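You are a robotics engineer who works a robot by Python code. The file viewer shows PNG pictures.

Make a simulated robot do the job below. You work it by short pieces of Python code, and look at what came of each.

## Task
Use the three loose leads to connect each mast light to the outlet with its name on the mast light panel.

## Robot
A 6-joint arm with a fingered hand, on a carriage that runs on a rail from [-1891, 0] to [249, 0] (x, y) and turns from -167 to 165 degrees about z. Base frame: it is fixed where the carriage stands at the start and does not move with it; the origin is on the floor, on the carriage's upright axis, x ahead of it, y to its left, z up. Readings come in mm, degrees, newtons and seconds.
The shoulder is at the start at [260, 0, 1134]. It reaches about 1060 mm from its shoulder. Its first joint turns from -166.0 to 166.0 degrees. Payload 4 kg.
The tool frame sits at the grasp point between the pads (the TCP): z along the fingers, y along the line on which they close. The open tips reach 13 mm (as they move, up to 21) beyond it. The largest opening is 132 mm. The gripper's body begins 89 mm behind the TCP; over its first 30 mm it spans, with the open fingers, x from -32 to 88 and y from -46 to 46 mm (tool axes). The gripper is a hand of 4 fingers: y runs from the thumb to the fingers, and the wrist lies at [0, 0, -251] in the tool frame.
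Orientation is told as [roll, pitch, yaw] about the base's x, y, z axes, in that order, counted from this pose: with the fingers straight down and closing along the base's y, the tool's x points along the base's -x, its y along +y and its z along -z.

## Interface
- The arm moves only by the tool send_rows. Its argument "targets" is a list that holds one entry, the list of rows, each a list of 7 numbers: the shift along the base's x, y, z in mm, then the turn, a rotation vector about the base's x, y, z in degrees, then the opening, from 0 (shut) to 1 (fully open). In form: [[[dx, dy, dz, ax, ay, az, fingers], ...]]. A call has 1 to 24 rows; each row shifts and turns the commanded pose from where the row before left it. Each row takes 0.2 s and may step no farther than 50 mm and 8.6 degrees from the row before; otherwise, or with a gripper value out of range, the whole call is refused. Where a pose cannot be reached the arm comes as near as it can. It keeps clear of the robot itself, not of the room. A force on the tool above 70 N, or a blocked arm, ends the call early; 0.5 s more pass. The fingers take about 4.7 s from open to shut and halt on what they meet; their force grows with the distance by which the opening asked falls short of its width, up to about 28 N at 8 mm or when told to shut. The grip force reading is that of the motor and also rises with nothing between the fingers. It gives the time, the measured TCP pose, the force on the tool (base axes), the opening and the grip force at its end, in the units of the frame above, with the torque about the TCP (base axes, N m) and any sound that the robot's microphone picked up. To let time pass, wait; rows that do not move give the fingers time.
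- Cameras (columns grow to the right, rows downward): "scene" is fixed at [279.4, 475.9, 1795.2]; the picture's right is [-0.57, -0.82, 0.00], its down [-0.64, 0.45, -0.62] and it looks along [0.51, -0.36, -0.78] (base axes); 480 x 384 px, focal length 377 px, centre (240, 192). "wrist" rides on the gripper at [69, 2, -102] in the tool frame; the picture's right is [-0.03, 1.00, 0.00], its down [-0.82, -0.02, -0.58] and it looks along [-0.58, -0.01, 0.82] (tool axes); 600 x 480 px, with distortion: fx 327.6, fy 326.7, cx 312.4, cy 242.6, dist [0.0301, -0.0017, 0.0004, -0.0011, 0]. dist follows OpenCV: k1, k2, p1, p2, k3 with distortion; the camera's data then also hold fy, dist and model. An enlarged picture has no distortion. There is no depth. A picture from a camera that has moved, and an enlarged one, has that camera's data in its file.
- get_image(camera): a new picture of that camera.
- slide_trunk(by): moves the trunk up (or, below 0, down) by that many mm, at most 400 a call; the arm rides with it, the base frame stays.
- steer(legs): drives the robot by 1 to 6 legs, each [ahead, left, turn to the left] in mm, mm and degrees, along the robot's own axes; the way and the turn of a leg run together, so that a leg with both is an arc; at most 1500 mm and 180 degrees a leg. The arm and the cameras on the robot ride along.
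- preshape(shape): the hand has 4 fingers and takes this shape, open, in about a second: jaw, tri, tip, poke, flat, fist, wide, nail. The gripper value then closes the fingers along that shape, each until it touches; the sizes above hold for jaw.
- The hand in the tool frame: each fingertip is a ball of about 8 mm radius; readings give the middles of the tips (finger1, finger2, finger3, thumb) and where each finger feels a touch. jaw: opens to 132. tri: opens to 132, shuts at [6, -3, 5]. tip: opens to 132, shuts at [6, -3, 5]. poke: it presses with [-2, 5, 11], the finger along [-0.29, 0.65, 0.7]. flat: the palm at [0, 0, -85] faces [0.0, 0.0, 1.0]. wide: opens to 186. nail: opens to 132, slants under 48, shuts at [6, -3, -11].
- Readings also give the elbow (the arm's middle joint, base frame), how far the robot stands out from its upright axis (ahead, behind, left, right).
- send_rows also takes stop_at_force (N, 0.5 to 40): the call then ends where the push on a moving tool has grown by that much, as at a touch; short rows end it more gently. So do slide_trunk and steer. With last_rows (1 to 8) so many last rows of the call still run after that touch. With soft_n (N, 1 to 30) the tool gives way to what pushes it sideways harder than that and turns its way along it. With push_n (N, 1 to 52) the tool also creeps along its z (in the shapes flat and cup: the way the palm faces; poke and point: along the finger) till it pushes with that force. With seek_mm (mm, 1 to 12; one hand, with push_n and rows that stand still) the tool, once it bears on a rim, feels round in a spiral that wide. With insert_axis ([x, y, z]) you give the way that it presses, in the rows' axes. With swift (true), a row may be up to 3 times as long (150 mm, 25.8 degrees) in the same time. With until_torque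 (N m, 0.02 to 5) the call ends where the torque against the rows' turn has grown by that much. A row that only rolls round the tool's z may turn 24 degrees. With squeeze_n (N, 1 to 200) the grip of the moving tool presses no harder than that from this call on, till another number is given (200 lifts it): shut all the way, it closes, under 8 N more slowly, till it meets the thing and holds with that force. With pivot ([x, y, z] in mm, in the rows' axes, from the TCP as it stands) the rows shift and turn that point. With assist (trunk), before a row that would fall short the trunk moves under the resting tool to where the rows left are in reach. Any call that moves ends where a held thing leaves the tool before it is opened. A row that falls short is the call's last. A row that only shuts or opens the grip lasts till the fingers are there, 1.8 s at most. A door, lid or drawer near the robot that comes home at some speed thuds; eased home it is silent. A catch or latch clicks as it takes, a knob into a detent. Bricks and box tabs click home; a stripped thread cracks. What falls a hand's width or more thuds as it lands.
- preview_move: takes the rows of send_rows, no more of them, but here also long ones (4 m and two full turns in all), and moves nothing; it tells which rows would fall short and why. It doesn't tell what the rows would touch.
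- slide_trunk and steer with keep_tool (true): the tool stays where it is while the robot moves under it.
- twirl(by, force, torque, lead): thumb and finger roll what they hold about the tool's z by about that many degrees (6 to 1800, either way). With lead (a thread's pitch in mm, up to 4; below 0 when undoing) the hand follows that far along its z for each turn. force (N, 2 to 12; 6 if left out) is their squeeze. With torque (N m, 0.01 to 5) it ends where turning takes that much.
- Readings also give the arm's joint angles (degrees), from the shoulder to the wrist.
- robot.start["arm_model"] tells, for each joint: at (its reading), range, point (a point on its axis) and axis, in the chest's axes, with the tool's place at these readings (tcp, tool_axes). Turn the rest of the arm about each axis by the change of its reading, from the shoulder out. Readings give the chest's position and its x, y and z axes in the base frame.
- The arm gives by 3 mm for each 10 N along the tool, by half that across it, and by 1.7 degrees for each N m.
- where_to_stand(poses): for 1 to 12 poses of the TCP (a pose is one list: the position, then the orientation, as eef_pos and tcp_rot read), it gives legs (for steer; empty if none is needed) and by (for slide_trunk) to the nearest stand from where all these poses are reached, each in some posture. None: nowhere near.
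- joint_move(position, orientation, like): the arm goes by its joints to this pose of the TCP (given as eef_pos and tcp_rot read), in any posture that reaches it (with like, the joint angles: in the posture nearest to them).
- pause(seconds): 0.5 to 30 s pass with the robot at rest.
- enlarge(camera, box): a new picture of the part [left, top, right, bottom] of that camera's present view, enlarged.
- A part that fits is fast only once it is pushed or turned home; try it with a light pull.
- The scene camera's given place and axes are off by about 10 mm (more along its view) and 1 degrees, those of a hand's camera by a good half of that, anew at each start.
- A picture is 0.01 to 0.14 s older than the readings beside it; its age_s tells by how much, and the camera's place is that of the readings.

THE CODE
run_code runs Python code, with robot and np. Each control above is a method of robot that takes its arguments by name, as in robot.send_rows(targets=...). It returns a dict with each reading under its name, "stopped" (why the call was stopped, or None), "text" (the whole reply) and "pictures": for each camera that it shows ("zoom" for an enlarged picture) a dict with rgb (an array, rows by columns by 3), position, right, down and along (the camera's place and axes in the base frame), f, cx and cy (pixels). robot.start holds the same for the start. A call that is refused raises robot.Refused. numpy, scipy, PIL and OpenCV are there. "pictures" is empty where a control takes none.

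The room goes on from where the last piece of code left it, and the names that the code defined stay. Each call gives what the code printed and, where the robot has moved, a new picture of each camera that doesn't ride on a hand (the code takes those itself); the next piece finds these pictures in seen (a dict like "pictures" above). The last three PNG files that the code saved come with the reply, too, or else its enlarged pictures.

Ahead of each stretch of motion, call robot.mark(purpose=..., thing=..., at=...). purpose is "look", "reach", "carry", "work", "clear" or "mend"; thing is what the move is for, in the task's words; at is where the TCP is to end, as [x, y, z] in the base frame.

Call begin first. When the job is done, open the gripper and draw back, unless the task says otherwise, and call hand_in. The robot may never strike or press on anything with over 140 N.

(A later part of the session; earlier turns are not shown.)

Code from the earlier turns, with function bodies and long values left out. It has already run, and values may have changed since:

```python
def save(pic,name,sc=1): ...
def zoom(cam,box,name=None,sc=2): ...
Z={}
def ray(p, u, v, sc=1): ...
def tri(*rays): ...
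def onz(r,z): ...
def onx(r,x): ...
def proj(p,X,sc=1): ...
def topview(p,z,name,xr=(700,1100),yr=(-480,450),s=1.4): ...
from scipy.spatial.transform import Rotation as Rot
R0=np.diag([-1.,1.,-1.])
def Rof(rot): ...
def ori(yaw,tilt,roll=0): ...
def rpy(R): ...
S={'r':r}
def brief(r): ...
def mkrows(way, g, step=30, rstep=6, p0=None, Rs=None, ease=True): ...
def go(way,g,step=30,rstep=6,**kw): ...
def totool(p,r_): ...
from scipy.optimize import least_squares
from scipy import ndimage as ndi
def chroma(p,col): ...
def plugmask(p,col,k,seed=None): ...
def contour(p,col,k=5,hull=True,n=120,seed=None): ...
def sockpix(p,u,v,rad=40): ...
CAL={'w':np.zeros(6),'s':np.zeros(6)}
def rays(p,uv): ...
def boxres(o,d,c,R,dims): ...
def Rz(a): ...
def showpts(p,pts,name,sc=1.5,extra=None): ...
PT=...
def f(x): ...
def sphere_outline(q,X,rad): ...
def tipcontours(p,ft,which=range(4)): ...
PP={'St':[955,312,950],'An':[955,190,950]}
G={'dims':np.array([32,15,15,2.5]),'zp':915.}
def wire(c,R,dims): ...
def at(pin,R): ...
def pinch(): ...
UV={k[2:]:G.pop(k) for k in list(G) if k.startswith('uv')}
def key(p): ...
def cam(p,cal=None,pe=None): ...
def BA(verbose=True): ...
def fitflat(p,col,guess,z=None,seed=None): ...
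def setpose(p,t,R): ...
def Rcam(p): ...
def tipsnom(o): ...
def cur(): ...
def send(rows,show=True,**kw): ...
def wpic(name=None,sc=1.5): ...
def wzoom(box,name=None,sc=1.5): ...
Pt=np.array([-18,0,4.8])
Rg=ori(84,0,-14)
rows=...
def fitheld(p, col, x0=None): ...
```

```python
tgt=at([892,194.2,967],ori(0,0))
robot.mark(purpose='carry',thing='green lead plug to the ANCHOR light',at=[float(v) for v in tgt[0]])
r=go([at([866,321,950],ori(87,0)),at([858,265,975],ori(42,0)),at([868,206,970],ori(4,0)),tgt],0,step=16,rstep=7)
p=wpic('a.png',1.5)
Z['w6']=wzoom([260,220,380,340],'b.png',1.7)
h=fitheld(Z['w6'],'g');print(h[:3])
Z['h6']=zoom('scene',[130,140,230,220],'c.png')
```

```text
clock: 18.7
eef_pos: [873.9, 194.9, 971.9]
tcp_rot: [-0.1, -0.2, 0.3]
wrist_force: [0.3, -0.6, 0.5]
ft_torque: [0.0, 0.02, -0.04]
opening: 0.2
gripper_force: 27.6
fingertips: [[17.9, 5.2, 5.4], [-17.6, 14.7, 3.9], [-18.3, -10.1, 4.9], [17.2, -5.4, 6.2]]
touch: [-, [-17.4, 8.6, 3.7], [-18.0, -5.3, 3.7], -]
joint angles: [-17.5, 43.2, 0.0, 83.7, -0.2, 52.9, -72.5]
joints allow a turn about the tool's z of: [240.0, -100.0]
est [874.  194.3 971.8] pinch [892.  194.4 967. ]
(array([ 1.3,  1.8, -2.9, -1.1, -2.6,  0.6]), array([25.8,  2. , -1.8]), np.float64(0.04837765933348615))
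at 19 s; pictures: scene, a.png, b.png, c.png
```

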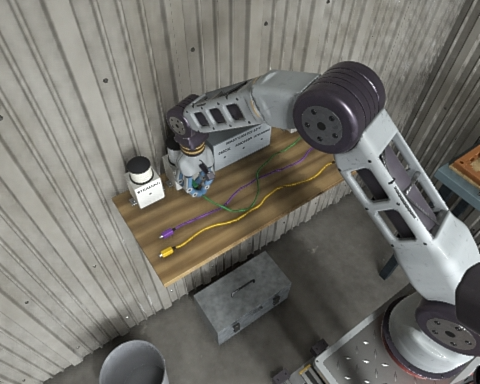

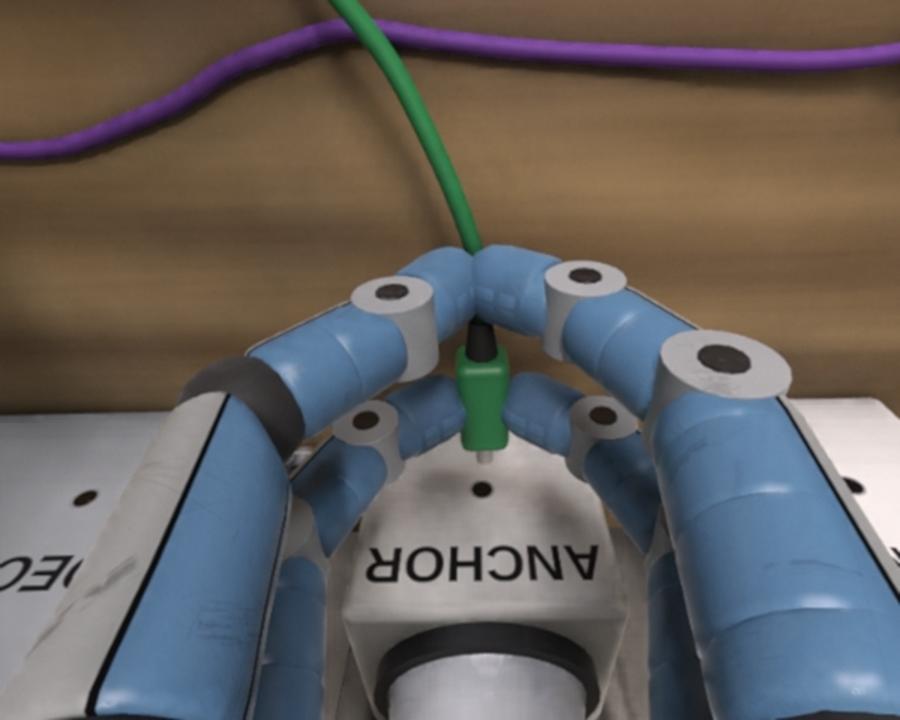

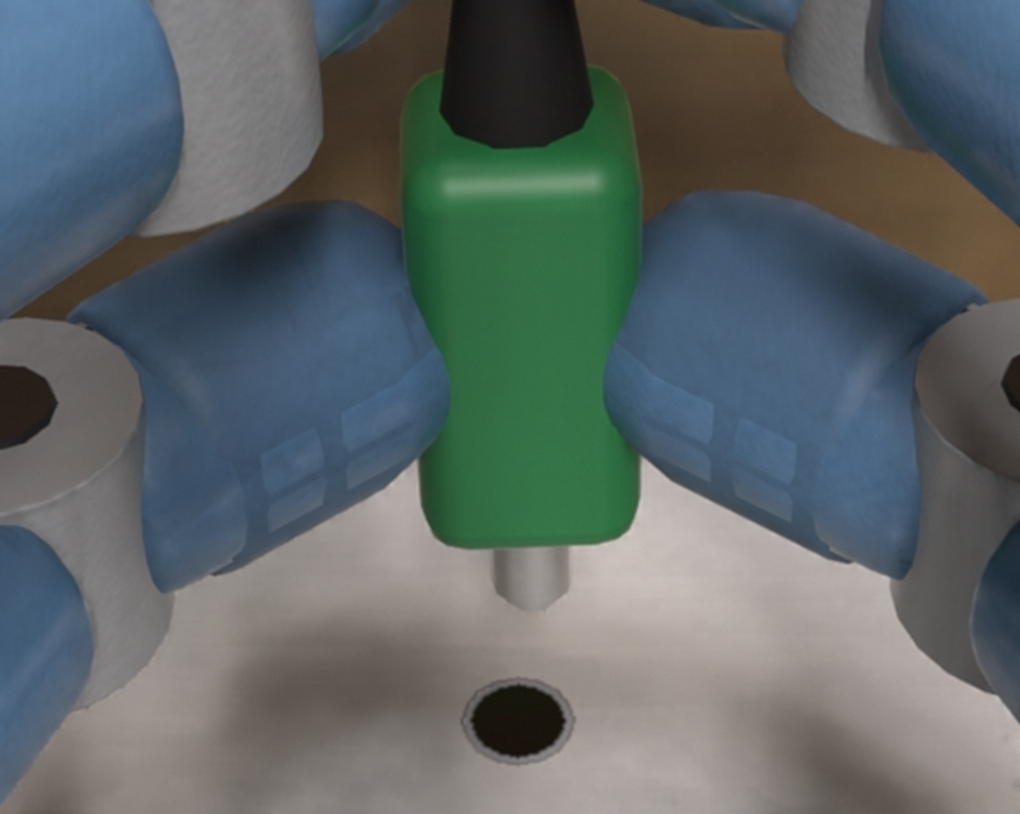

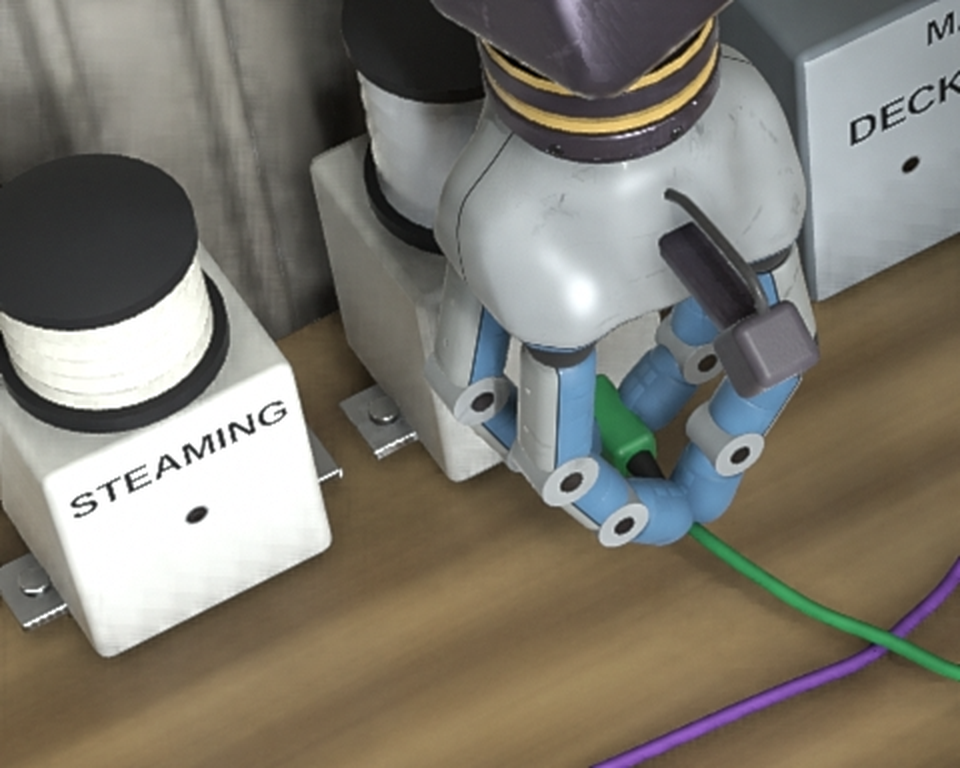

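```python
q,sz=sockpix(Z['w6'],518/1.7,720/1.7,45);print(q,sz,Z['w6']['f'])
PT.append(('An',Z['w6'],q))
Z['w6b']=wzoom([10,292,110,372],'a.png',1)
q2,sz2=sockpix(Z['w6b'],*proj(Z['w6b'],onx(ray(p,85,498,1.5),930)),70);print(q2,sz2)
PT.append(('pDe',Z['w6b'],q2))
for k in UV: PT.append((k,*UV[k])) if k=='pDe' else None
BA()
def holefit(p,q,rad=60):
    # outline of the dark hole, laid on the plane x=930
    a=ndi.gaussian_filter(np.asarray(p['rgb']).astype(float).mean(2),.7);s=np.arange(0,rad,.2);pts=[]
    for th in np.linspace(0,2*np.pi,48,endpoint=False):
        pr=ndi.map_coordinates(a,[q[1]-.5+s*np.sin(th),q[0]-.5+s*np.cos(th)],order=1,mode='nearest')
        lo=pr[:10].mean();hi=np.median(pr[-20:]);j=np.argmax(pr>lo+.35*(hi-lo));pts.append(q+s[j]*np.array([np.cos(th),np.sin(th)]))
    c=cam(p);X=np.array([onx(ray(c,*u),930) for u in pts])
    so=least_squares(lambda x:np.linalg.norm(X[:,1:]-x[:2],axis=1)-x[2],[*X.mean(0)[1:],3],loss='soft_l1',f_scale=.1)
    return np.array([930,*so.x[:2]]),2*so.x[2],np.std(so.fun),930-c['position'][0]
with np.printoptions(precision=2):
    print(holefit(Z['w6'],q),holefit(Z['w6b'],q2,90),holefit(Z['w1G'],PT[2][2],28))
    print('pin tip est',pinch()+h[1])
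    c6=cam(Z['w6']);print('pin edges',onz(ray(c6,494,570,1.7),965),onz(ray(c6,570,570,1.7),965),onz(ray(c6,533,611,1.7),966.3))
    print('box top edge',onx(ray(cam(p),480,615,1.5),930))
```

```text
[304.6 424.2] [41.6 54. ] 1306.2
[279.2 240.2] [ 48.1 101.2]
{'w': array([-1.46, -0.87,  1.58,  0.22, -0.27,  0.21]), 's': array([ 0.59,  1.26, 15.98, -0.81,  0.31, -0.55])} {'dims': array([29.55, 13.88, 14.01,  2.83]), 'zp': np.float64(927.0121203075943)} sd [0.46 0.48 0.33 0.21 0.18 0.13] [0.17 0.16 0.21 0.2  1.38]
[ 411.1  388.9 1216.8] [-0.11 -0.29  0.7  -0.02 -0.1  -0.02]
[ 759.3  310.5 1059.9] [ 0.25  0.5   0.36  0.02 -0.    0.01]
[874.  194.3 971.8] [-0.53  0.21 -0.57  0.    0.01  0.  ]
[880.9 305.9 975.1] [-0.07 -0.62 -0.68 -0.01 -0.    0.  ]
{'gL': array([891. , 325.5,  90.6]), 'pL': array([816. , 325.1,  92.1]), 'yL': array([767.6, 352.1,  88.8])}
{'An': (array([929. , 195.5, 965.2]), array([1.9, 1. , 1.7])), 'St': (array([930. , 310.1, 964.8]), array([1.7, 0.9, 1.6])), 'pDe': (array([927.6,  69.9, 966.4]), array([2.6, 2.3, 2.5]))}
[('gL', 676, 0.15), ('gL', 308, 0.1), ('gL', 1057, 0.26), ('pL', 617, 0.23), ('pL', 261, 0.14), ('pL', 1016, 0.28), ('yL', 578, 0.16), ('yL', 244, 0.11), ('yL', 988, 0.25), ('gL', 173, 0.06), ('St', 690, 0.08), ('An', 711, 0.02), ('St', 312, 0.03), ('St', 1052, 0.1), ('An', 1074, 0.08), ('An', 163, 0.01), ('pDe', 204, 0.0), ('pDe', 1112, 0.01), ('tip', 0, 0.68), ('tip', 0, 0.88), ('tip', 0, 0.9), ('tip', 0, 0.57), ('tip', 0, 0.44), ('tip', 0, 0.42), ('tip', 0, 0.44), ('tip', 0, 0.47), ('tip', 0, 0.38), ('tip', 0, 0.36), ('tip', 0, 0.44), ('tip', 0, 0.42), ('kp', 0, 0.27), ('kp', 0, 0.34), ('kp', 0, 1.05)]
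(array([930.  , 195.34, 965.38]), np.float64(6.501580509288175), np.float64(0.03416025105535802), np.float64(125.02785824848752)) (array([930.  ,  67.72, 965.26]), np.float64(6.4648523664512965), np.float64(0.04159880563707042), np.float64(125.02785824848752)) (array([930.  , 309.6 , 964.28]), np.float64(6.359920445180907), np.float64(0.047979122903725836), np.float64(255.99403089390398))
pin tip est [917.79 196.39 965.26]
pin edges [915.12 193.88 965.  ] [915.25 199.04 965.  ] [917.79 196.47 966.3 ]
box top edge [ 930.    194.05 1005.89]
at 19 s; pictures: a.png
```

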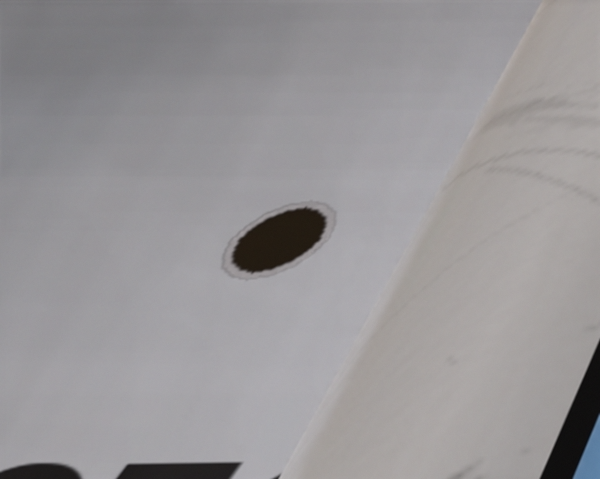

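```python
robot.mark(purpose='work',thing='green lead plug into the ANCHOR light',at=[897,193,972])
rows=[[4,-1.1,0.3,0,0,0,0],[4,0,0,0,0,0,0],[2,0,0,0,0,0,0]]+[[1.5,0,0.03,0,0,0,0]]*9
r=send(rows,stop_at_force=6)
def heldview(col,name='b.png'):
    p=wzoom([260,220,380,340],name,1.5);h=fitheld(p,col)
    t,R=cur();F=R@R0.T
    print('plug in hand',h[0],'res',round(h[2],2),'centre',pinch()+F@h[0][:3],'tip',pinch()+F@h[1])
    return p,h
p,h=heldview('g')
```

```text
(pose reset; expected [897.5 193.2 972.4] )
clock: 21.3
eef_pos: [893.0, 192.9, 971.8]
tcp_rot: [-0.2, -0.1, 0.2]
wrist_force: [-0.7, -0.9, -0.9]
ft_torque: [-0.02, 0.02, -0.01]
opening: 0.2
gripper_force: 27.8
fingertips: [[17.9, 5.2, 5.4], [-18.1, 12.9, 3.9], [-18.3, -10.1, 4.9], [17.2, -5.4, 6.2]]
touch: [-, [-17.7, 9.4, 4.0], [-18.2, -5.2, 4.7], -]
joint angles: [-17.1, 45.1, 0.0, 79.8, -0.2, 55.0, -72.9]
joints allow a turn about the tool's z of: [240.0, -100.0]
stopped in row 11: the force on the tool changed by as much as was asked; the commanded pose now lies on the row's line, as far along as the tool got
STOPPED stopped in row 11: the force on the tool changed by as much as was asked; the commanded pose now lies on the row's line, as far along as the tool got
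est [893.  192.9 971.8] pinch [911.  192.9 967. ]
plug in hand [ 1.3  1.6 -2.8 -1.  -3.3  0.1] res 0.03 centre [912.3 194.5 964.2] tip [936.7 194.7 965.7]
at 21 s; pictures: scene, b.png
```

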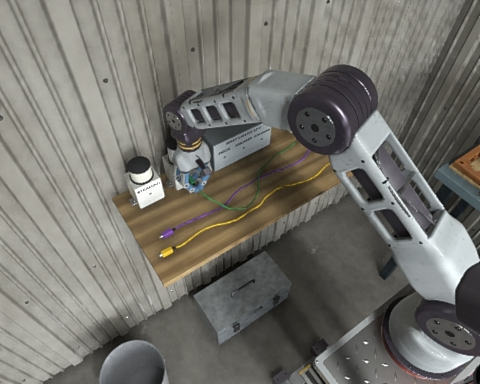

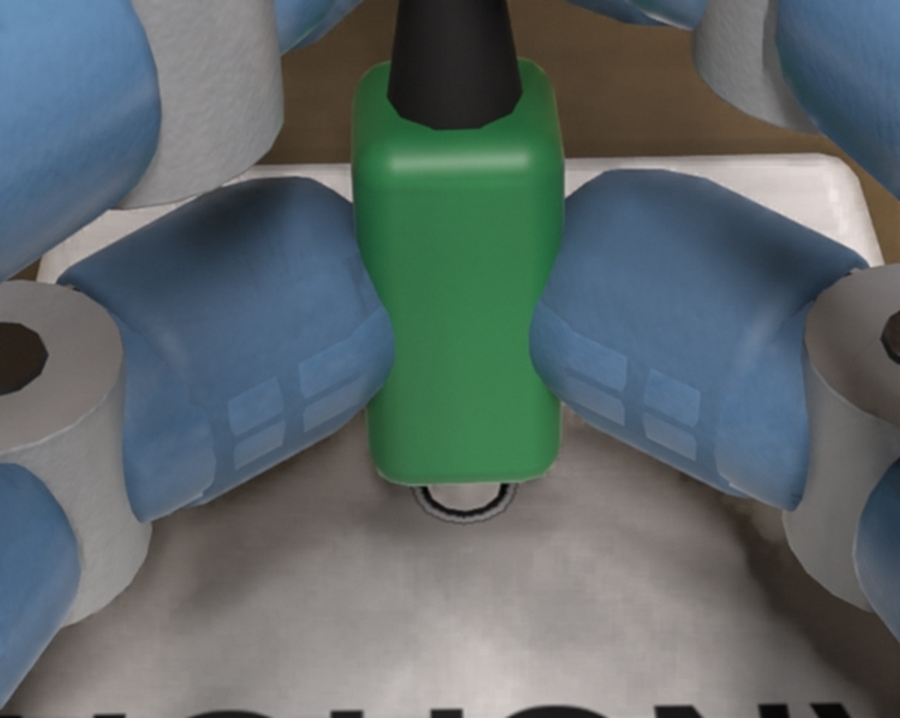

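```python
print('face x by ring',onz(ray(cam(p),465,523,1.5),965.4+3.85))
r=send([[1,0.05,0.05,0,0,0,0]]*9,stop_at_force=16)
p,h=heldview('g')
```

```text
face x by ring [931.9 194.7 969.2]
(pose reset; expected [902.  193.4 972.2] )
clock: 23.4
eef_pos: [897.6, 193.3, 971.7]
tcp_rot: [-0.2, 0.3, 0.0]
wrist_force: [-9.1, -2.5, 0.3]
ft_torque: [0.01, 0.07, -0.08]
opening: 0.2
gripper_force: 28.3
fingertips: [[17.9, 5.2, 5.4], [-18.1, 12.9, 3.9], [-18.3, -10.1, 4.9], [17.2, -5.4, 6.2]]
touch: [-, [-18.4, 7.9, 3.8], [-18.1, -6.3, 3.8], -]
joint angles: [-17.0, 46.1, 0.0, 77.9, -0.2, 56.4, -72.9]
joints allow a turn about the tool's z of: [240.0, -100.0]
heard: snap
est [897.6 193.3 971.7] pinch [915.6 193.3 966.8]
plug in hand [ 1.   1.3 -3.1 -0.9 -3.8 -0.6] res 0.05 centre [916.6 194.6 963.7] tip [941.  194.4 965.2]
at 24 s; pictures: scene, b.png
```

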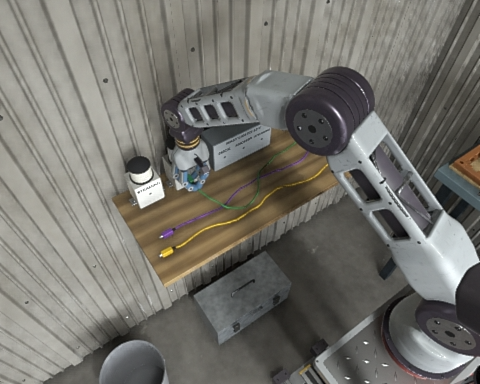

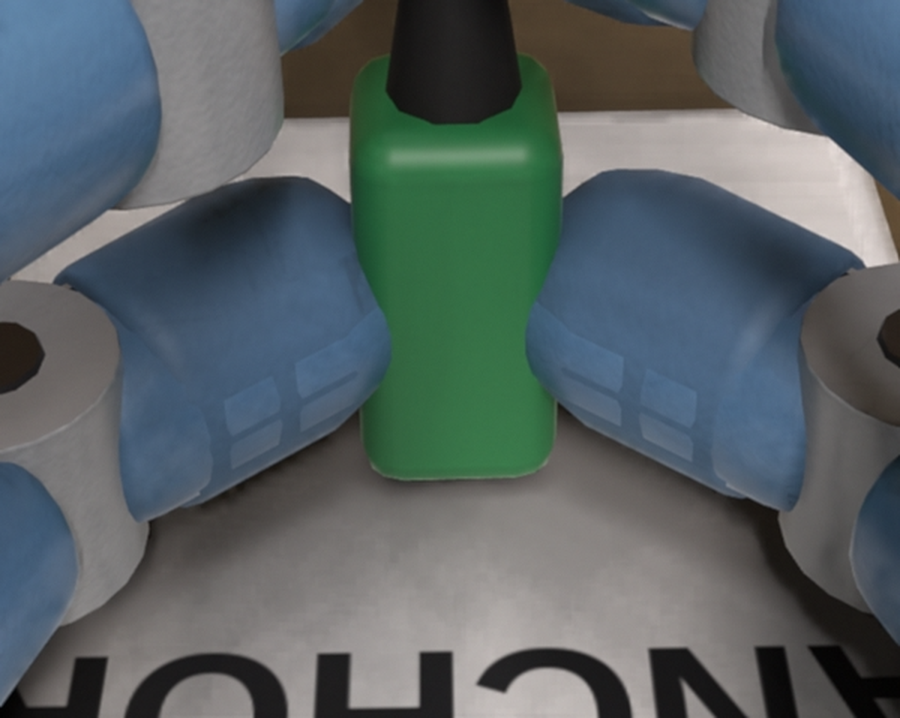

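```python
r=send([[-0.5,-0.08,0,0,0,0,0]]*5+[[0,0,0,0,0,0,0]]*2)
p,h=heldview('g')
```

```text
clock: 25.0
eef_pos: [897.4, 193.2, 972.0]
tcp_rot: [-0.2, 0.1, 0.0]
wrist_force: [-3.3, -2.6, -1.5]
mean force: [-3.71, -1.75, -1.4]
ft_torque: [-0.03, 0.08, -0.05]
opening: 0.2
gripper_force: 28.1
fingertips: [[17.9, 5.2, 5.4], [-18.1, 12.9, 3.9], [-18.3, -10.1, 4.9], [17.2, -5.4, 6.2]]
touch: [-, [-17.6, 9.7, 4.1], [-17.9, -5.2, 4.5], -]
joint angles: [-17.0, 45.9, 0.0, 78.1, -0.2, 56.2, -72.9]
joints allow a turn about the tool's z of: [240.0, -100.0]
est [896.2 193.  971.9] pinch [914.2 193.  967. ]
plug in hand [ 1.3  1.4 -3.3 -1.1 -2.9 -0.4] res 0.05 centre [915.5 194.4 963.6] tip [940.  194.3 964.8]
at 25 s; pictures: scene, b.png
```

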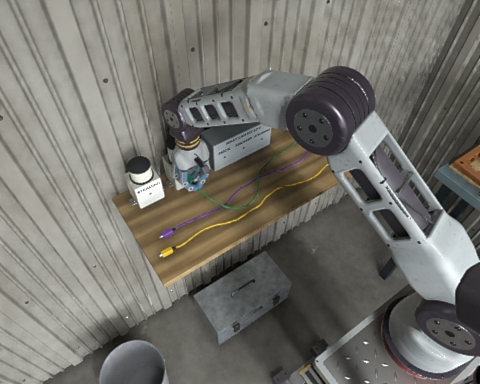

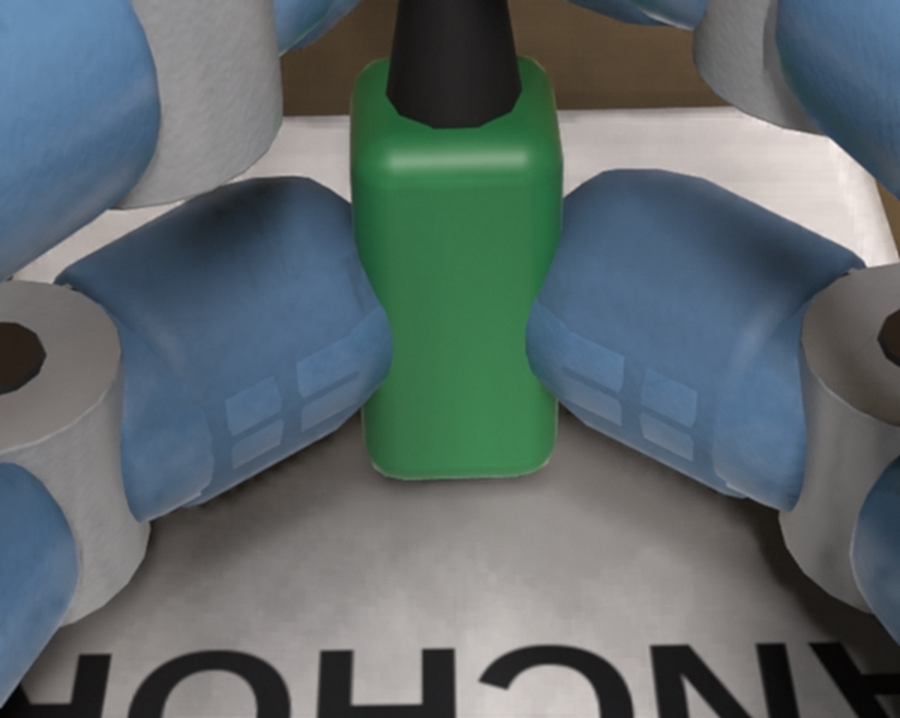

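```python
r=send([[-0.8,-0.15,-0.1,0,0,0,0]]*4+[[0,0,0,0,0,0,0]]*2)
p,h=heldview('g')
```

```text
clock: 26.3
eef_pos: [896.4, 193.3, 972.0]
tcp_rot: [-0.1, -0.2, -0.1]
wrist_force: [4.9, -0.4, -0.6]
mean force: [4.05, -0.96, -1.11]
ft_torque: [-0.02, 0.03, -0.09]
opening: 0.2
gripper_force: 28.1
fingertips: [[17.9, 5.2, 5.4], [-18.1, 12.9, 3.9], [-18.3, -10.1, 4.9], [17.2, -5.4, 6.2]]
touch: [-, [-17.7, 9.0, 4.1], [-17.6, -4.9, 4.0], -]
joint angles: [-17.0, 45.6, 0.0, 78.7, -0.2, 55.5, -72.9]
joints allow a turn about the tool's z of: [240.0, -100.0]
est [894.2 192.7 971.6] pinch [912.2 192.7 966.8]
plug in hand [ 1.7  1.5 -3.3 -1.  -3.3 -0.1] res 0.04 centre [913.8 194.2 963.6] tip [938.3 194.1 965. ]
at 26 s; pictures: scene, b.png
```

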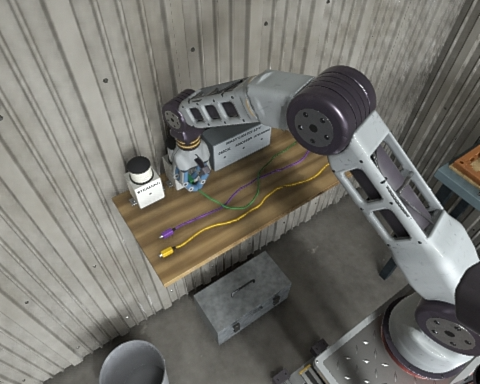

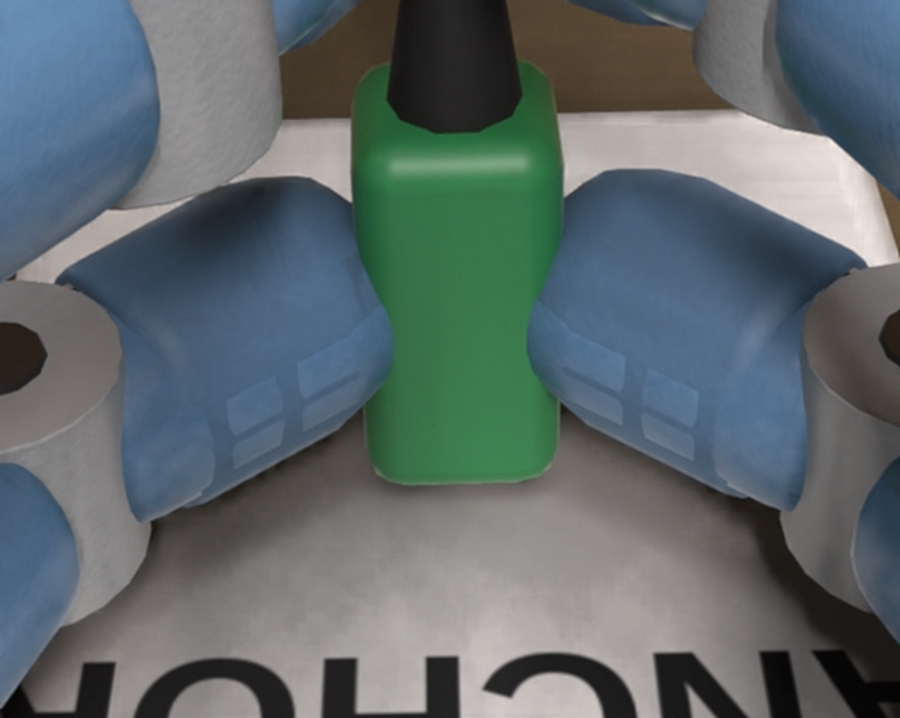

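```python
Z['s7']=zoom('scene',[200,90,380,234],'a.png')
for k,col,g0 in[('gR','g',[890,-276,927,-90]),('pR','p',[833,-295,927,-90]),('yR','y',[750,-229,927,-90])]:
    print(k,fitflat(Z['sR'],col,g0,z=G['zp']))
cR=cam(Z['sR'])
print('deck bottom',onz(ray(cR,250,463,2),920),onz(ray(cR,413,384,2),920))
for k in UV: print(k,onz(ray(cam(UV[k][0]),*UV[k][1]),965))
```

```text
gR (array([ 894.6, -276.5,  927. ,  -89.7]), np.float64(0.5001323482920218))
pR (array([ 836.8, -296.3,  927. ,  -88.6]), np.float64(0.4064234976032113))
yR (array([ 753.7, -229.7,  927. ,  -89.6]), np.float64(0.4192186805853612))
deck bottom [ 931.1 -191.4  920. ] [ 929.7 -263.8  920. ]
pDe [928.6  69.2 965. ]
pAn [928.3   1.5 965. ]
pSt [928.1 -65.9 965. ]
De [ 927.4 -226.5  965. ]
at 26 s; pictures: a.png
```

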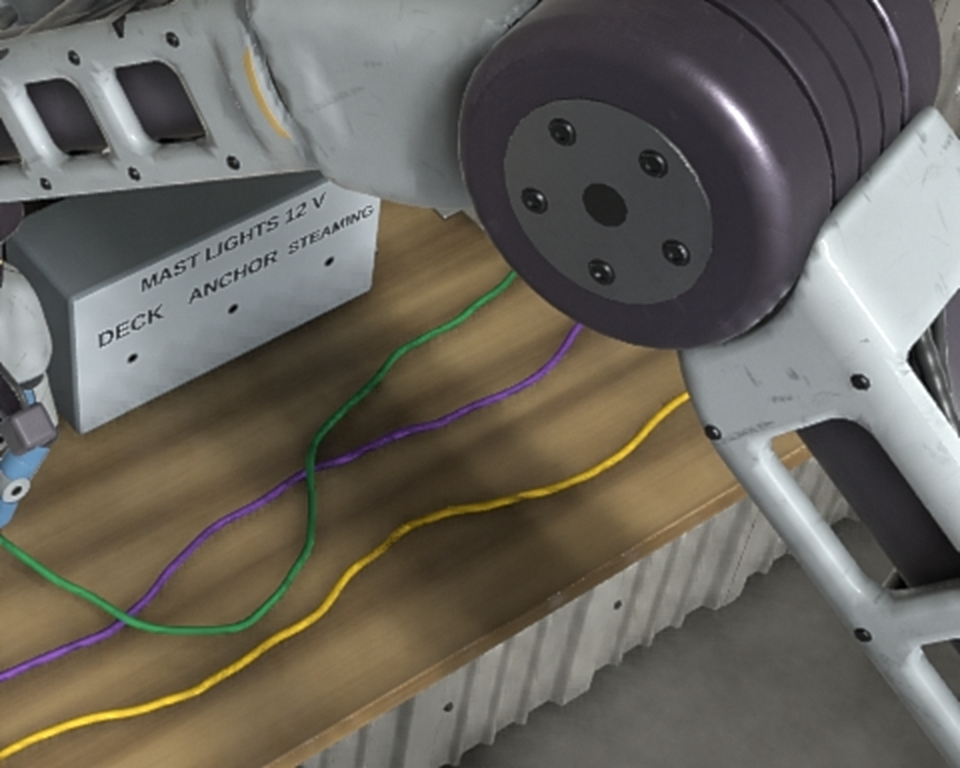

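```python
robot.mark(purpose='clear',thing='green lead plug in the ANCHOR light',at=[872,190,1010])
S['cmd']=(np.array([895.3,193.0,971.7]),ori(0,0));S['n']=3
g=21/132
rel=[[1.5,0,0,0,0,0,0],[0,0,0,0,0,0,g]]
r=send(rel,show=False);print(r['opening'],r['wrist_force'],r['stopped'])
hov=at([884,-276,968],ori(-86,0,15))
robot.mark(purpose='reach',thing='right plug of the green lead',at=[float(v) for v in hov[0]])
rows=mkrows([at([909,193,990],ori(0,0)),at([868,130,1015],ori(-10,0)),at([862,-190,1005],ori(-74,0,11)),hov],g,step=28,rstep=7)
pv=robot.preview_move(targets=[rows[:24]])['text'];print(len(rows),pv)
if r['opening']>17 and 'every row' in pv:
    r=send(rows)
    p8=wpic('a.png',2)
    Z['w8']=wzoom([220,150,420,310],'b.png',1.5)
    print(fitflat(Z['w8'],'g',[894,-276,927,-90]))
```

```text
21.2 [0.3, 0.4, -0.7] None
20 every row is in reach
fingertips at the last pose, as now bent (base frame): [[900.0, -238.0, 973.0], [902.0, -274.0, 973.0], [866.0, -277.0, 963.0], [863.0, -240.0, 962.0]]
clock: 32.1
eef_pos: [881.9, -256.6, 972.0]
tcp_rot: [14.8, 0.1, -85.8]
wrist_force: [0.3, -0.2, -0.6]
ft_torque: [0.0, 0.0, -0.01]
opening: 20.9
gripper_force: 0.1
fingertips: [[17.7, 19.0, 5.4], [-17.4, 18.6, 4.7], [-17.9, -19.6, 4.9], [18.5, -18.9, 5.8]]
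joint angles: [25.3, 40.4, 0.0, 90.4, 12.4, 36.9, -38.6]
joints allow a turn about the tool's z of: [210.0, -130.0]
est [ 881.6 -257.8  972.5] pinch [ 884.1 -275.7  967.9]
(array([ 897.4, -281.7,  927.8,  -91.8]), np.float64(0.06580596063751412))
at 32 s; pictures: scene, a.png, b.png
```

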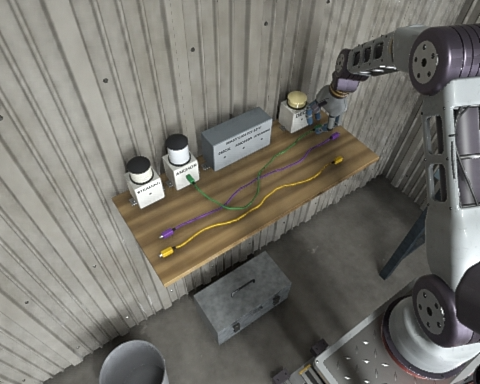

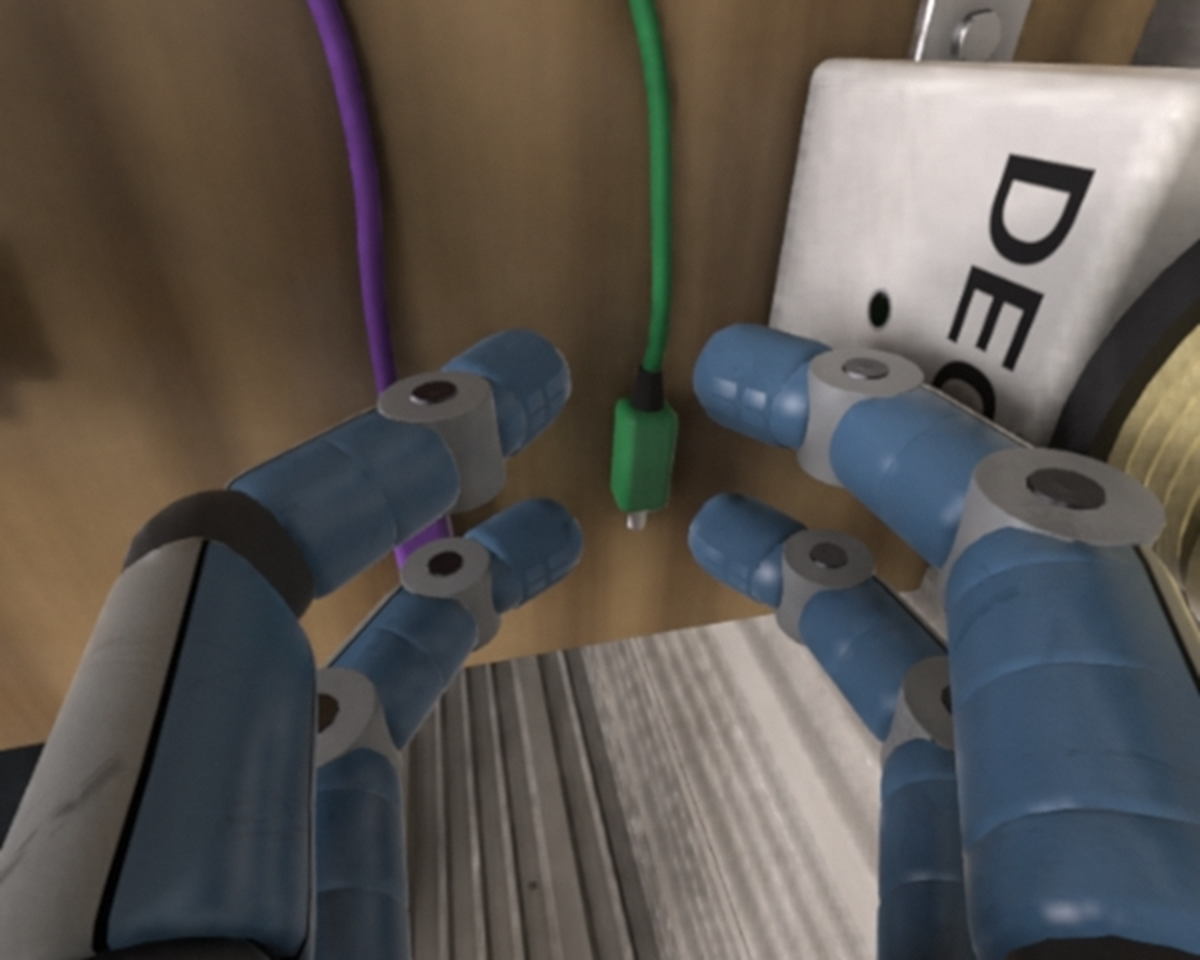

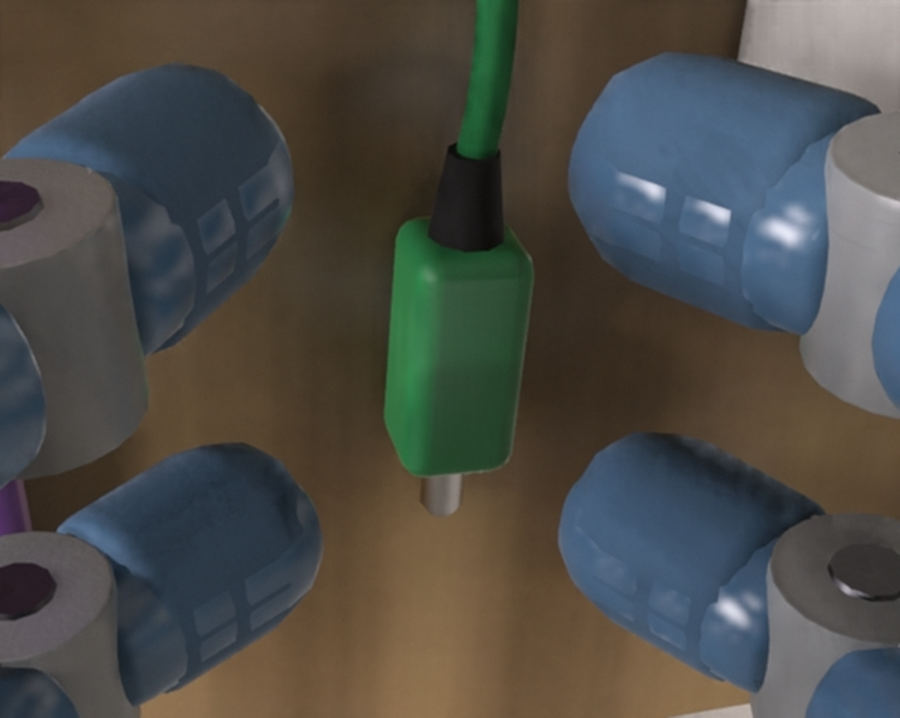

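```python
c8=cam(p8)
print('deck bottom edge',[onz(ray(c8,*uv,2),920.5) for uv in[(813,75),(790,220),(770,325),(840,58)]])
print('socket',onz(ray(c8,879,308,2),965.3),onx(ray(c8,879,308,2),931))
print('purple',[onz(ray(c8,*uv,2),923) for uv in[(368,220),(383,380)]],onz(ray(c8,447,520,2),922))
Z['w8s']=wzoom([400,122,480,186])
q=sockpix(Z['w8s'],*proj(cam(Z['w8s']),onx(ray(c8,879,308,2),931)),90)[0]
with np.printoptions(precision=2):print(holefit(Z['w8s'],q,110))
PT.append(('De',Z['w8s'],q));PT.append(('De',*UV['De']));BA(False);print(PP,CAL)
for k in UV: print(k,onz(ray(cam(UV[k][0]),*UV[k][1]),965))
for k,col,g0 in[('gR','g',[890,-276,927,-90]),('pR','p',[833,-295,927,-90]),('yR','y',[750,-229,927,-90])]:
    print(k,fitflat(Z['sR'],col,g0,z=G['zp']))
print(fitflat(Z['w8'],'g',[894,-276,927,-90],z=927))
```

```text
deck bottom edge [array([ 932.4, -195.9,  920.5]), array([ 932.9, -224.7,  920.5]), array([ 932.4, -250.5,  920.5]), array([ 937.9, -192.8,  920.5])]
socket [ 930.  -230.6  965.3] [ 931.  -231.2  963.9]
purple [array([ 838.8, -222.7,  923. ]), array([ 836. , -257.1,  923. ])] [ 845.4 -299.3  922. ]
(array([ 930.  , -230.95,  965.35]), np.float64(6.436502840118368), np.float64(0.05080531240983181), np.float64(78.51130139718589))
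{'St': array([930.1, 310.2, 965. ]), 'An': array([929.4, 195.5, 965.4]), 'pDe': array([928.5,  69.5, 966.2]), 'pAn': array([927.9,   1. , 964.7]), 'pSt': array([927.2, -66.3, 964.7]), 'De': array([ 934.6, -233.6,  958.2])} {'w': array([-1.4, -0.9,  1.6,  0.2, -0.3,  0.2]), 's': array([-0.4,  2.3, 15.5, -0.7,  0.4, -0.7])}
pDe [929.5  68.9 965. ]
pAn [929.4   1.1 965. ]
pSt [929.4 -66.6 965. ]
De [ 929.1 -227.7  965. ]
gR (array([ 896.2, -277.9,  927.2,  -89.6]), np.float64(0.49183848837950733))
pR (array([ 838.3, -297.8,  927.2,  -88.7]), np.float64(0.40431628588242025))
yR (array([ 754.9, -230.9,  927.2,  -89.6]), np.float64(0.4064898369418997))
(array([ 897.6, -282.2,  927.1,  -91.9]), np.float64(0.07060143041865106))
at 32 s; pictures: 064_zoom.png
```

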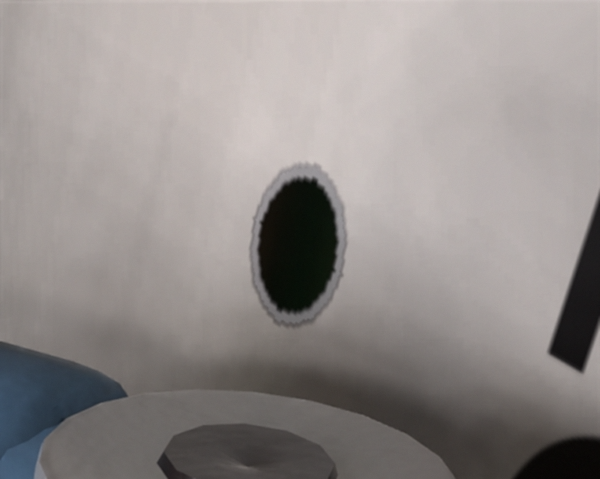

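```python
BOX=[(930.3,1003,273,347,1006),(930.3,1003,158,232,1006),(930.3,1003,-103,103,1026),(930.3,1003,-268,-194,1006)]
def clearance(rows,o=21):
    t,R=cur();out=[];k=(o-21)*.3
    for q in rows:
        t=t+q[:3];R=Rot.from_rotvec(q[3:6],degrees=True).as_matrix()@R;m=99
        for c,rad in[([18,44.3+k,-41.5],11.5),([-18,44.3+k,-41.5],11.5),([-18,-44.3-k,-41.5],11.5),([18,-47-k,-43],12.5)]:
            X=t+R@np.array(c)
            for x0,x1,y0,y1,z1_ in BOX: m=min(m,np.linalg.norm(X-np.clip(X,[x0,y0,920],[x1,y1,z1_]))-rad)
        out.append((m,min((t+R@f_)[2] for f_ in tipsnom(o))-928.8))
    return np.array(out).T
rows=mkrows([at([891,-285,948],ori(-79,0,15.5)),at([893.2,-286.5,934.2],ori(-78,0,15.5))],g,step=5,rstep=3)
cl=clearance(rows);print(cl)
if cl[0].min()>1.5:
    r=send(rows,stop_at_force=4)
    Z['w9']=wzoom([220,150,420,350],'b.png',1.5)
    print(fitflat(Z['w9'],'g',[897,-282,927,-90]))
```

```text
[[11.6  9.3  6.9  5.   3.8  3.2  3.2  3.1  2.9  2.8]
 [32.8 29.8 25.9 21.9 17.9 13.7  9.4  5.   1.8  0.5]]
clock: 34.5
eef_pos: [888.0, -270.0, 939.5]
tcp_rot: [15.7, -0.2, -78.3]
wrist_force: [-0.5, 0.0, 1.2]
ft_torque: [0.02, 0.04, 0.01]
opening: 20.9
gripper_force: 0.0
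fingertips: [[17.7, 19.0, 5.4], [-17.4, 18.6, 4.7], [-17.9, -19.6, 4.9], [18.8, -18.5, 5.7]]
touch: [-, -, -, [17.2, -21.2, 14.7]]
joint angles: [26.7, 44.6, 0.0, 88.3, 16.6, 35.8, -51.0]
joints allow a turn about the tool's z of: [220.0, -120.0]
est [ 888.2 -269.3  938.9] pinch [ 893.1 -286.7  934.3]
(array([ 897.2, -281.9,  926.3,  -91.4]), np.float64(0.15249881951698502))
at 35 s; pictures: scene, b.png
```

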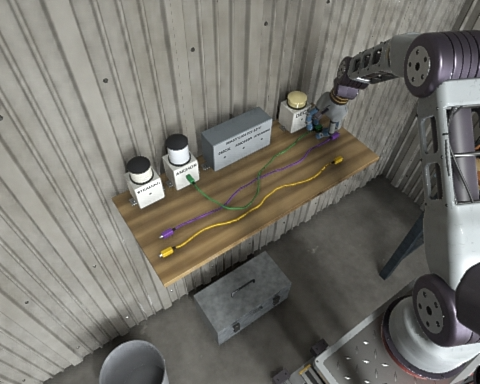

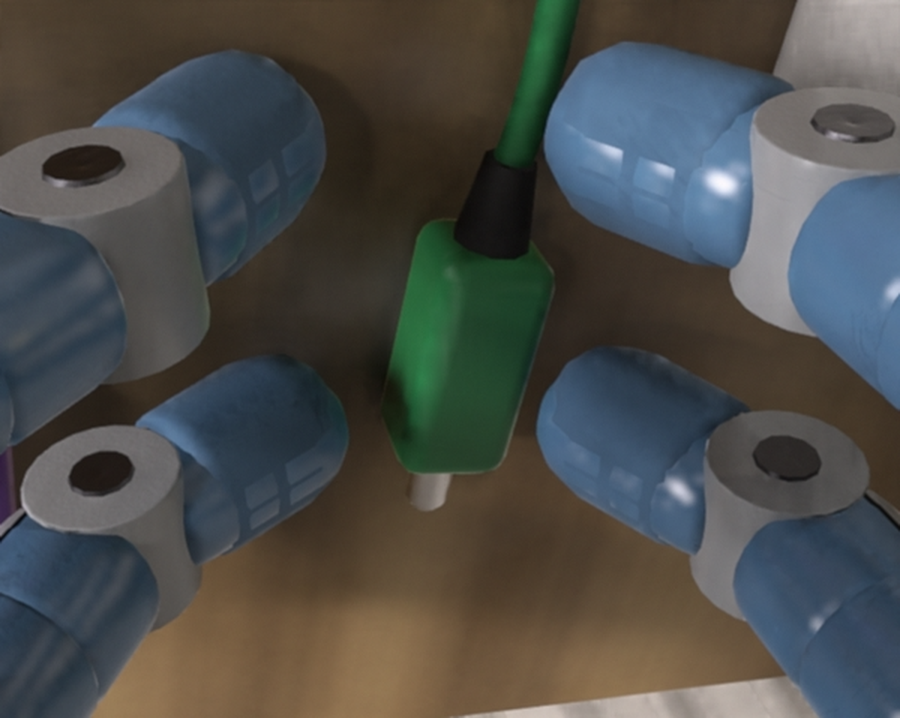

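```python
robot.mark(purpose='work',thing='right plug of the green lead',at=[873,-263,934])
g2=17.7/132
rows=mkrows([at([884,-283,933.9],ori(-84,0,13.5)),at([871.5,-280.5,931.6],ori(-90,0,6)),at([873,-280.5,929.6],ori(-90,0,0))],g2,step=4,rstep=2.5)
cl=clearance(rows,18);print(cl)
if cl[0].min()>1.5:
    r=send(rows,stop_at_force=8)
    Z['w10']=wzoom([220,150,420,350],'b.png',1.5)
    print(fitflat(Z['w10'],'g',[874,-282,927,-90]))
```

```text
[[4.  5.  6.7 7.8 8.9 9.8 9.7 7.9 5.6 3.5 2.4]
 [1.  1.1 1.1 1.2 1.3 1.2 1.1 1.  0.9 0.8 0.8]]
(pose reset; expected [ 873.  -262.5  934.4] )
clock: 36.4
eef_pos: [877.0, -263.8, 942.5]
tcp_rot: [10.7, -0.5, -86.7]
wrist_force: [0.9, 0.2, 2.7]
ft_torque: [-0.08, -0.04, 0.02]
opening: 17.4
gripper_force: 0.0
fingertips: [[18.4, 16.7, 5.3], [-19.0, 17.0, 5.1], [-18.5, -16.8, 5.6], [19.1, -16.9, 4.5]]
touch: [-, [-18.9, 15.7, 12.5], -, -]
joint angles: [25.1, 43.9, 0.0, 88.1, 7.4, 38.6, -33.7]
joints allow a turn about the tool's z of: [200.0, -140.0]
stopped in row 7: the force on the tool changed by as much as was asked; the commanded pose now lies on the row's line, as far along as the tool got
STOPPED stopped in row 7: the force on the tool changed by as much as was asked; the commanded pose now lies on the row's line, as far along as the tool got
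est [ 877.  -263.8  942.5] pinch [ 878.9 -281.8  937.9]
(array([ 849.1, -206.6, 1035.6,  -84.7]), np.float64(0.001992653129279375))
at 36 s; pictures: scene, b.png
```

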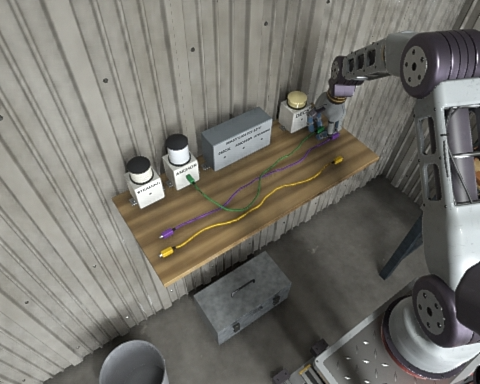

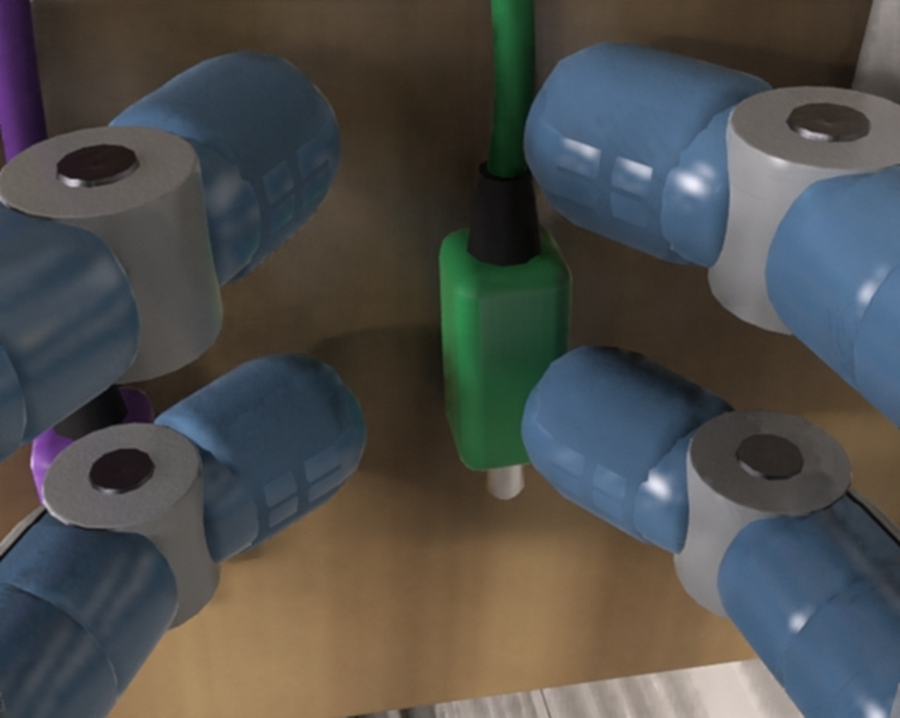

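```python
p=Z['w10'];c=contour(p,'g');print(len(c))
o,d=rays(cam(p),c)
print(fitflat(p,'g',[889,-282,927,-88]),fitflat(p,'g',[889,-282,927,-88],z=926.3))
showpts(p,c,'a.png')
```

```text
120
(array([ 889. , -280.3,  926.5,  -85.6]), np.float64(0.12257485295031231)) (array([ 889.1, -280.5,  926.3,  -85.7]), np.float64(0.12260397312515416))
at 36 s; pictures: a.png
```

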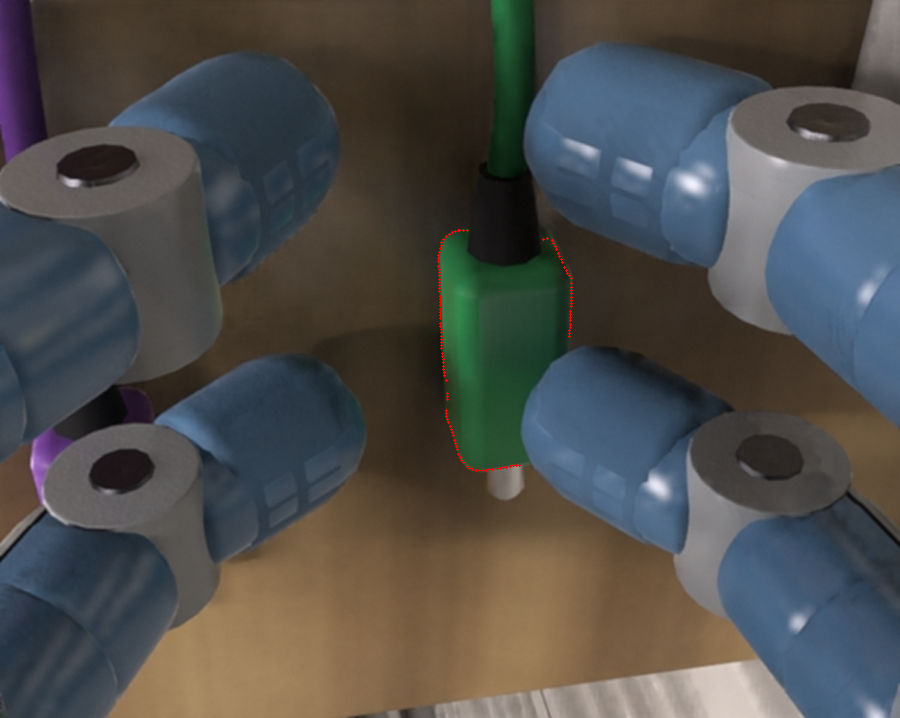

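```python
robot.mark(purpose='mend',thing='right plug of the green lead',at=[884,-269,937])
rows=mkrows([at([886,-285.5,938],ori(-80,0,10)),at([888.3,-286.5,933.3],ori(-78,0,9))],g2,step=3,rstep=2.5)
cl=clearance(rows,17.5);print(cl)
if cl[0].min()>1:
    r=send(rows,stop_at_force=6)
    Z['w11']=wzoom([220,150,420,350],'b.png',1.5)
    print(fitflat(Z['w11'],'g',[889,-281,927,-86]))
```

```text
[[7.6 6.6 5.5 3.9 2.8 2.1 1.8]
 [5.8 6.  6.2 6.3 4.9 2.8 1.9]]
clock: 38.2
eef_pos: [883.8, -270.5, 940.0]
tcp_rot: [8.8, 0.1, -77.9]
wrist_force: [2.2, 1.4, 4.4]
ft_torque: [-0.05, -0.1, 0.03]
opening: 17.4
gripper_force: 0.0
fingertips: [[18.4, 16.7, 5.3], [-18.2, 18.5, 6.3], [-18.5, -16.8, 5.6], [19.1, -16.9, 4.5]]
touch: [-, [-17.8, 14.1, 8.7], -, -]
joint angles: [25.4, 46.3, 0.0, 83.5, 7.9, 43.5, -42.9]
joints allow a turn about the tool's z of: [210.0, -130.0]
est [ 883.8 -269.8  939. ] pinch [ 888.3 -287.2  934.3]
(array([ 893.2, -279. ,  932.6,  -87.8]), np.float64(0.6869544824094136))
at 38 s; pictures: scene, b.png
```

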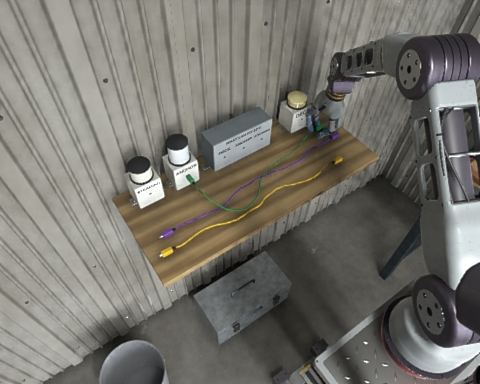

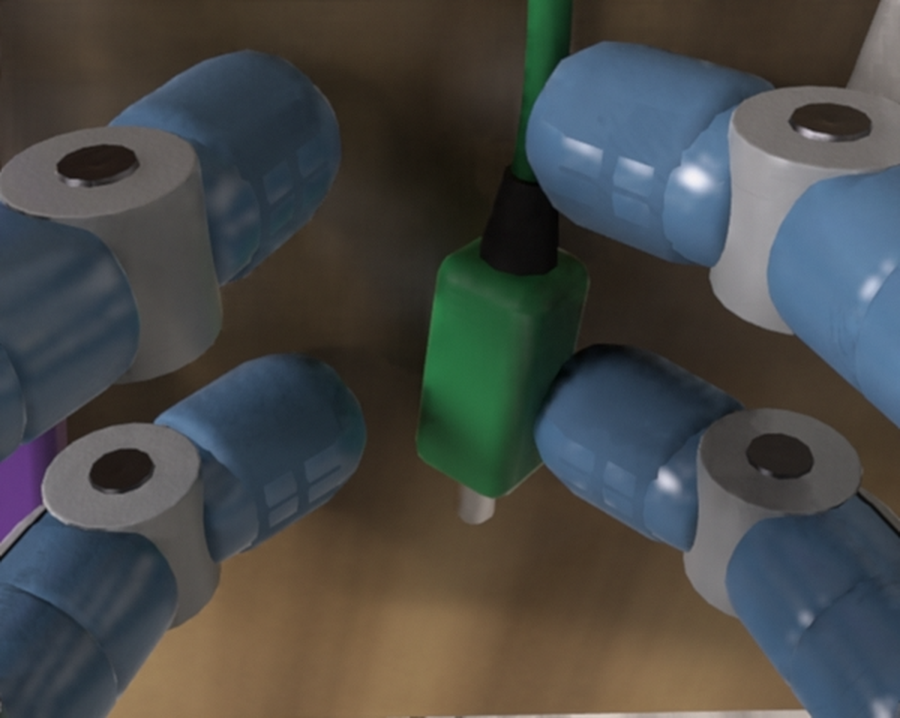

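```python
def fit6(p,col,x0):
    c=contour(p,col);o,d=rays(cam(p),c)
    f=lambda x: np.r_[boxres(o,d,x[:3],Rot.from_euler('xyz',x[3:],degrees=True).as_matrix(),G['dims']),x[4]*.01]
    so=least_squares(f,x0,loss='soft_l1',f_scale=.15);return so.x,np.std(so.fun)
for r0 in(-30,-50): print(fit6(Z['w11'],'g',[894,-281,929,r0,0,-87]))
t,R=cur();print('far tip',t+R@[-18.2,18.5,6.3],'touch',t+R@[-17.8,14.1,8.7])
```

```text
(array([ 895.2, -282.6,  928.5,  -42.5,   -0.7,  -85.8]), np.float64(0.11326971666997))
(array([ 895.2, -282.6,  928.5,  -42.5,   -0.7,  -85.8]), np.float64(0.11326970888433782))
far tip [ 906.4 -283.6  935.6] touch [ 902.5 -284.   932.6]
at 38 s; pictures: none, as the robot has not moved
```

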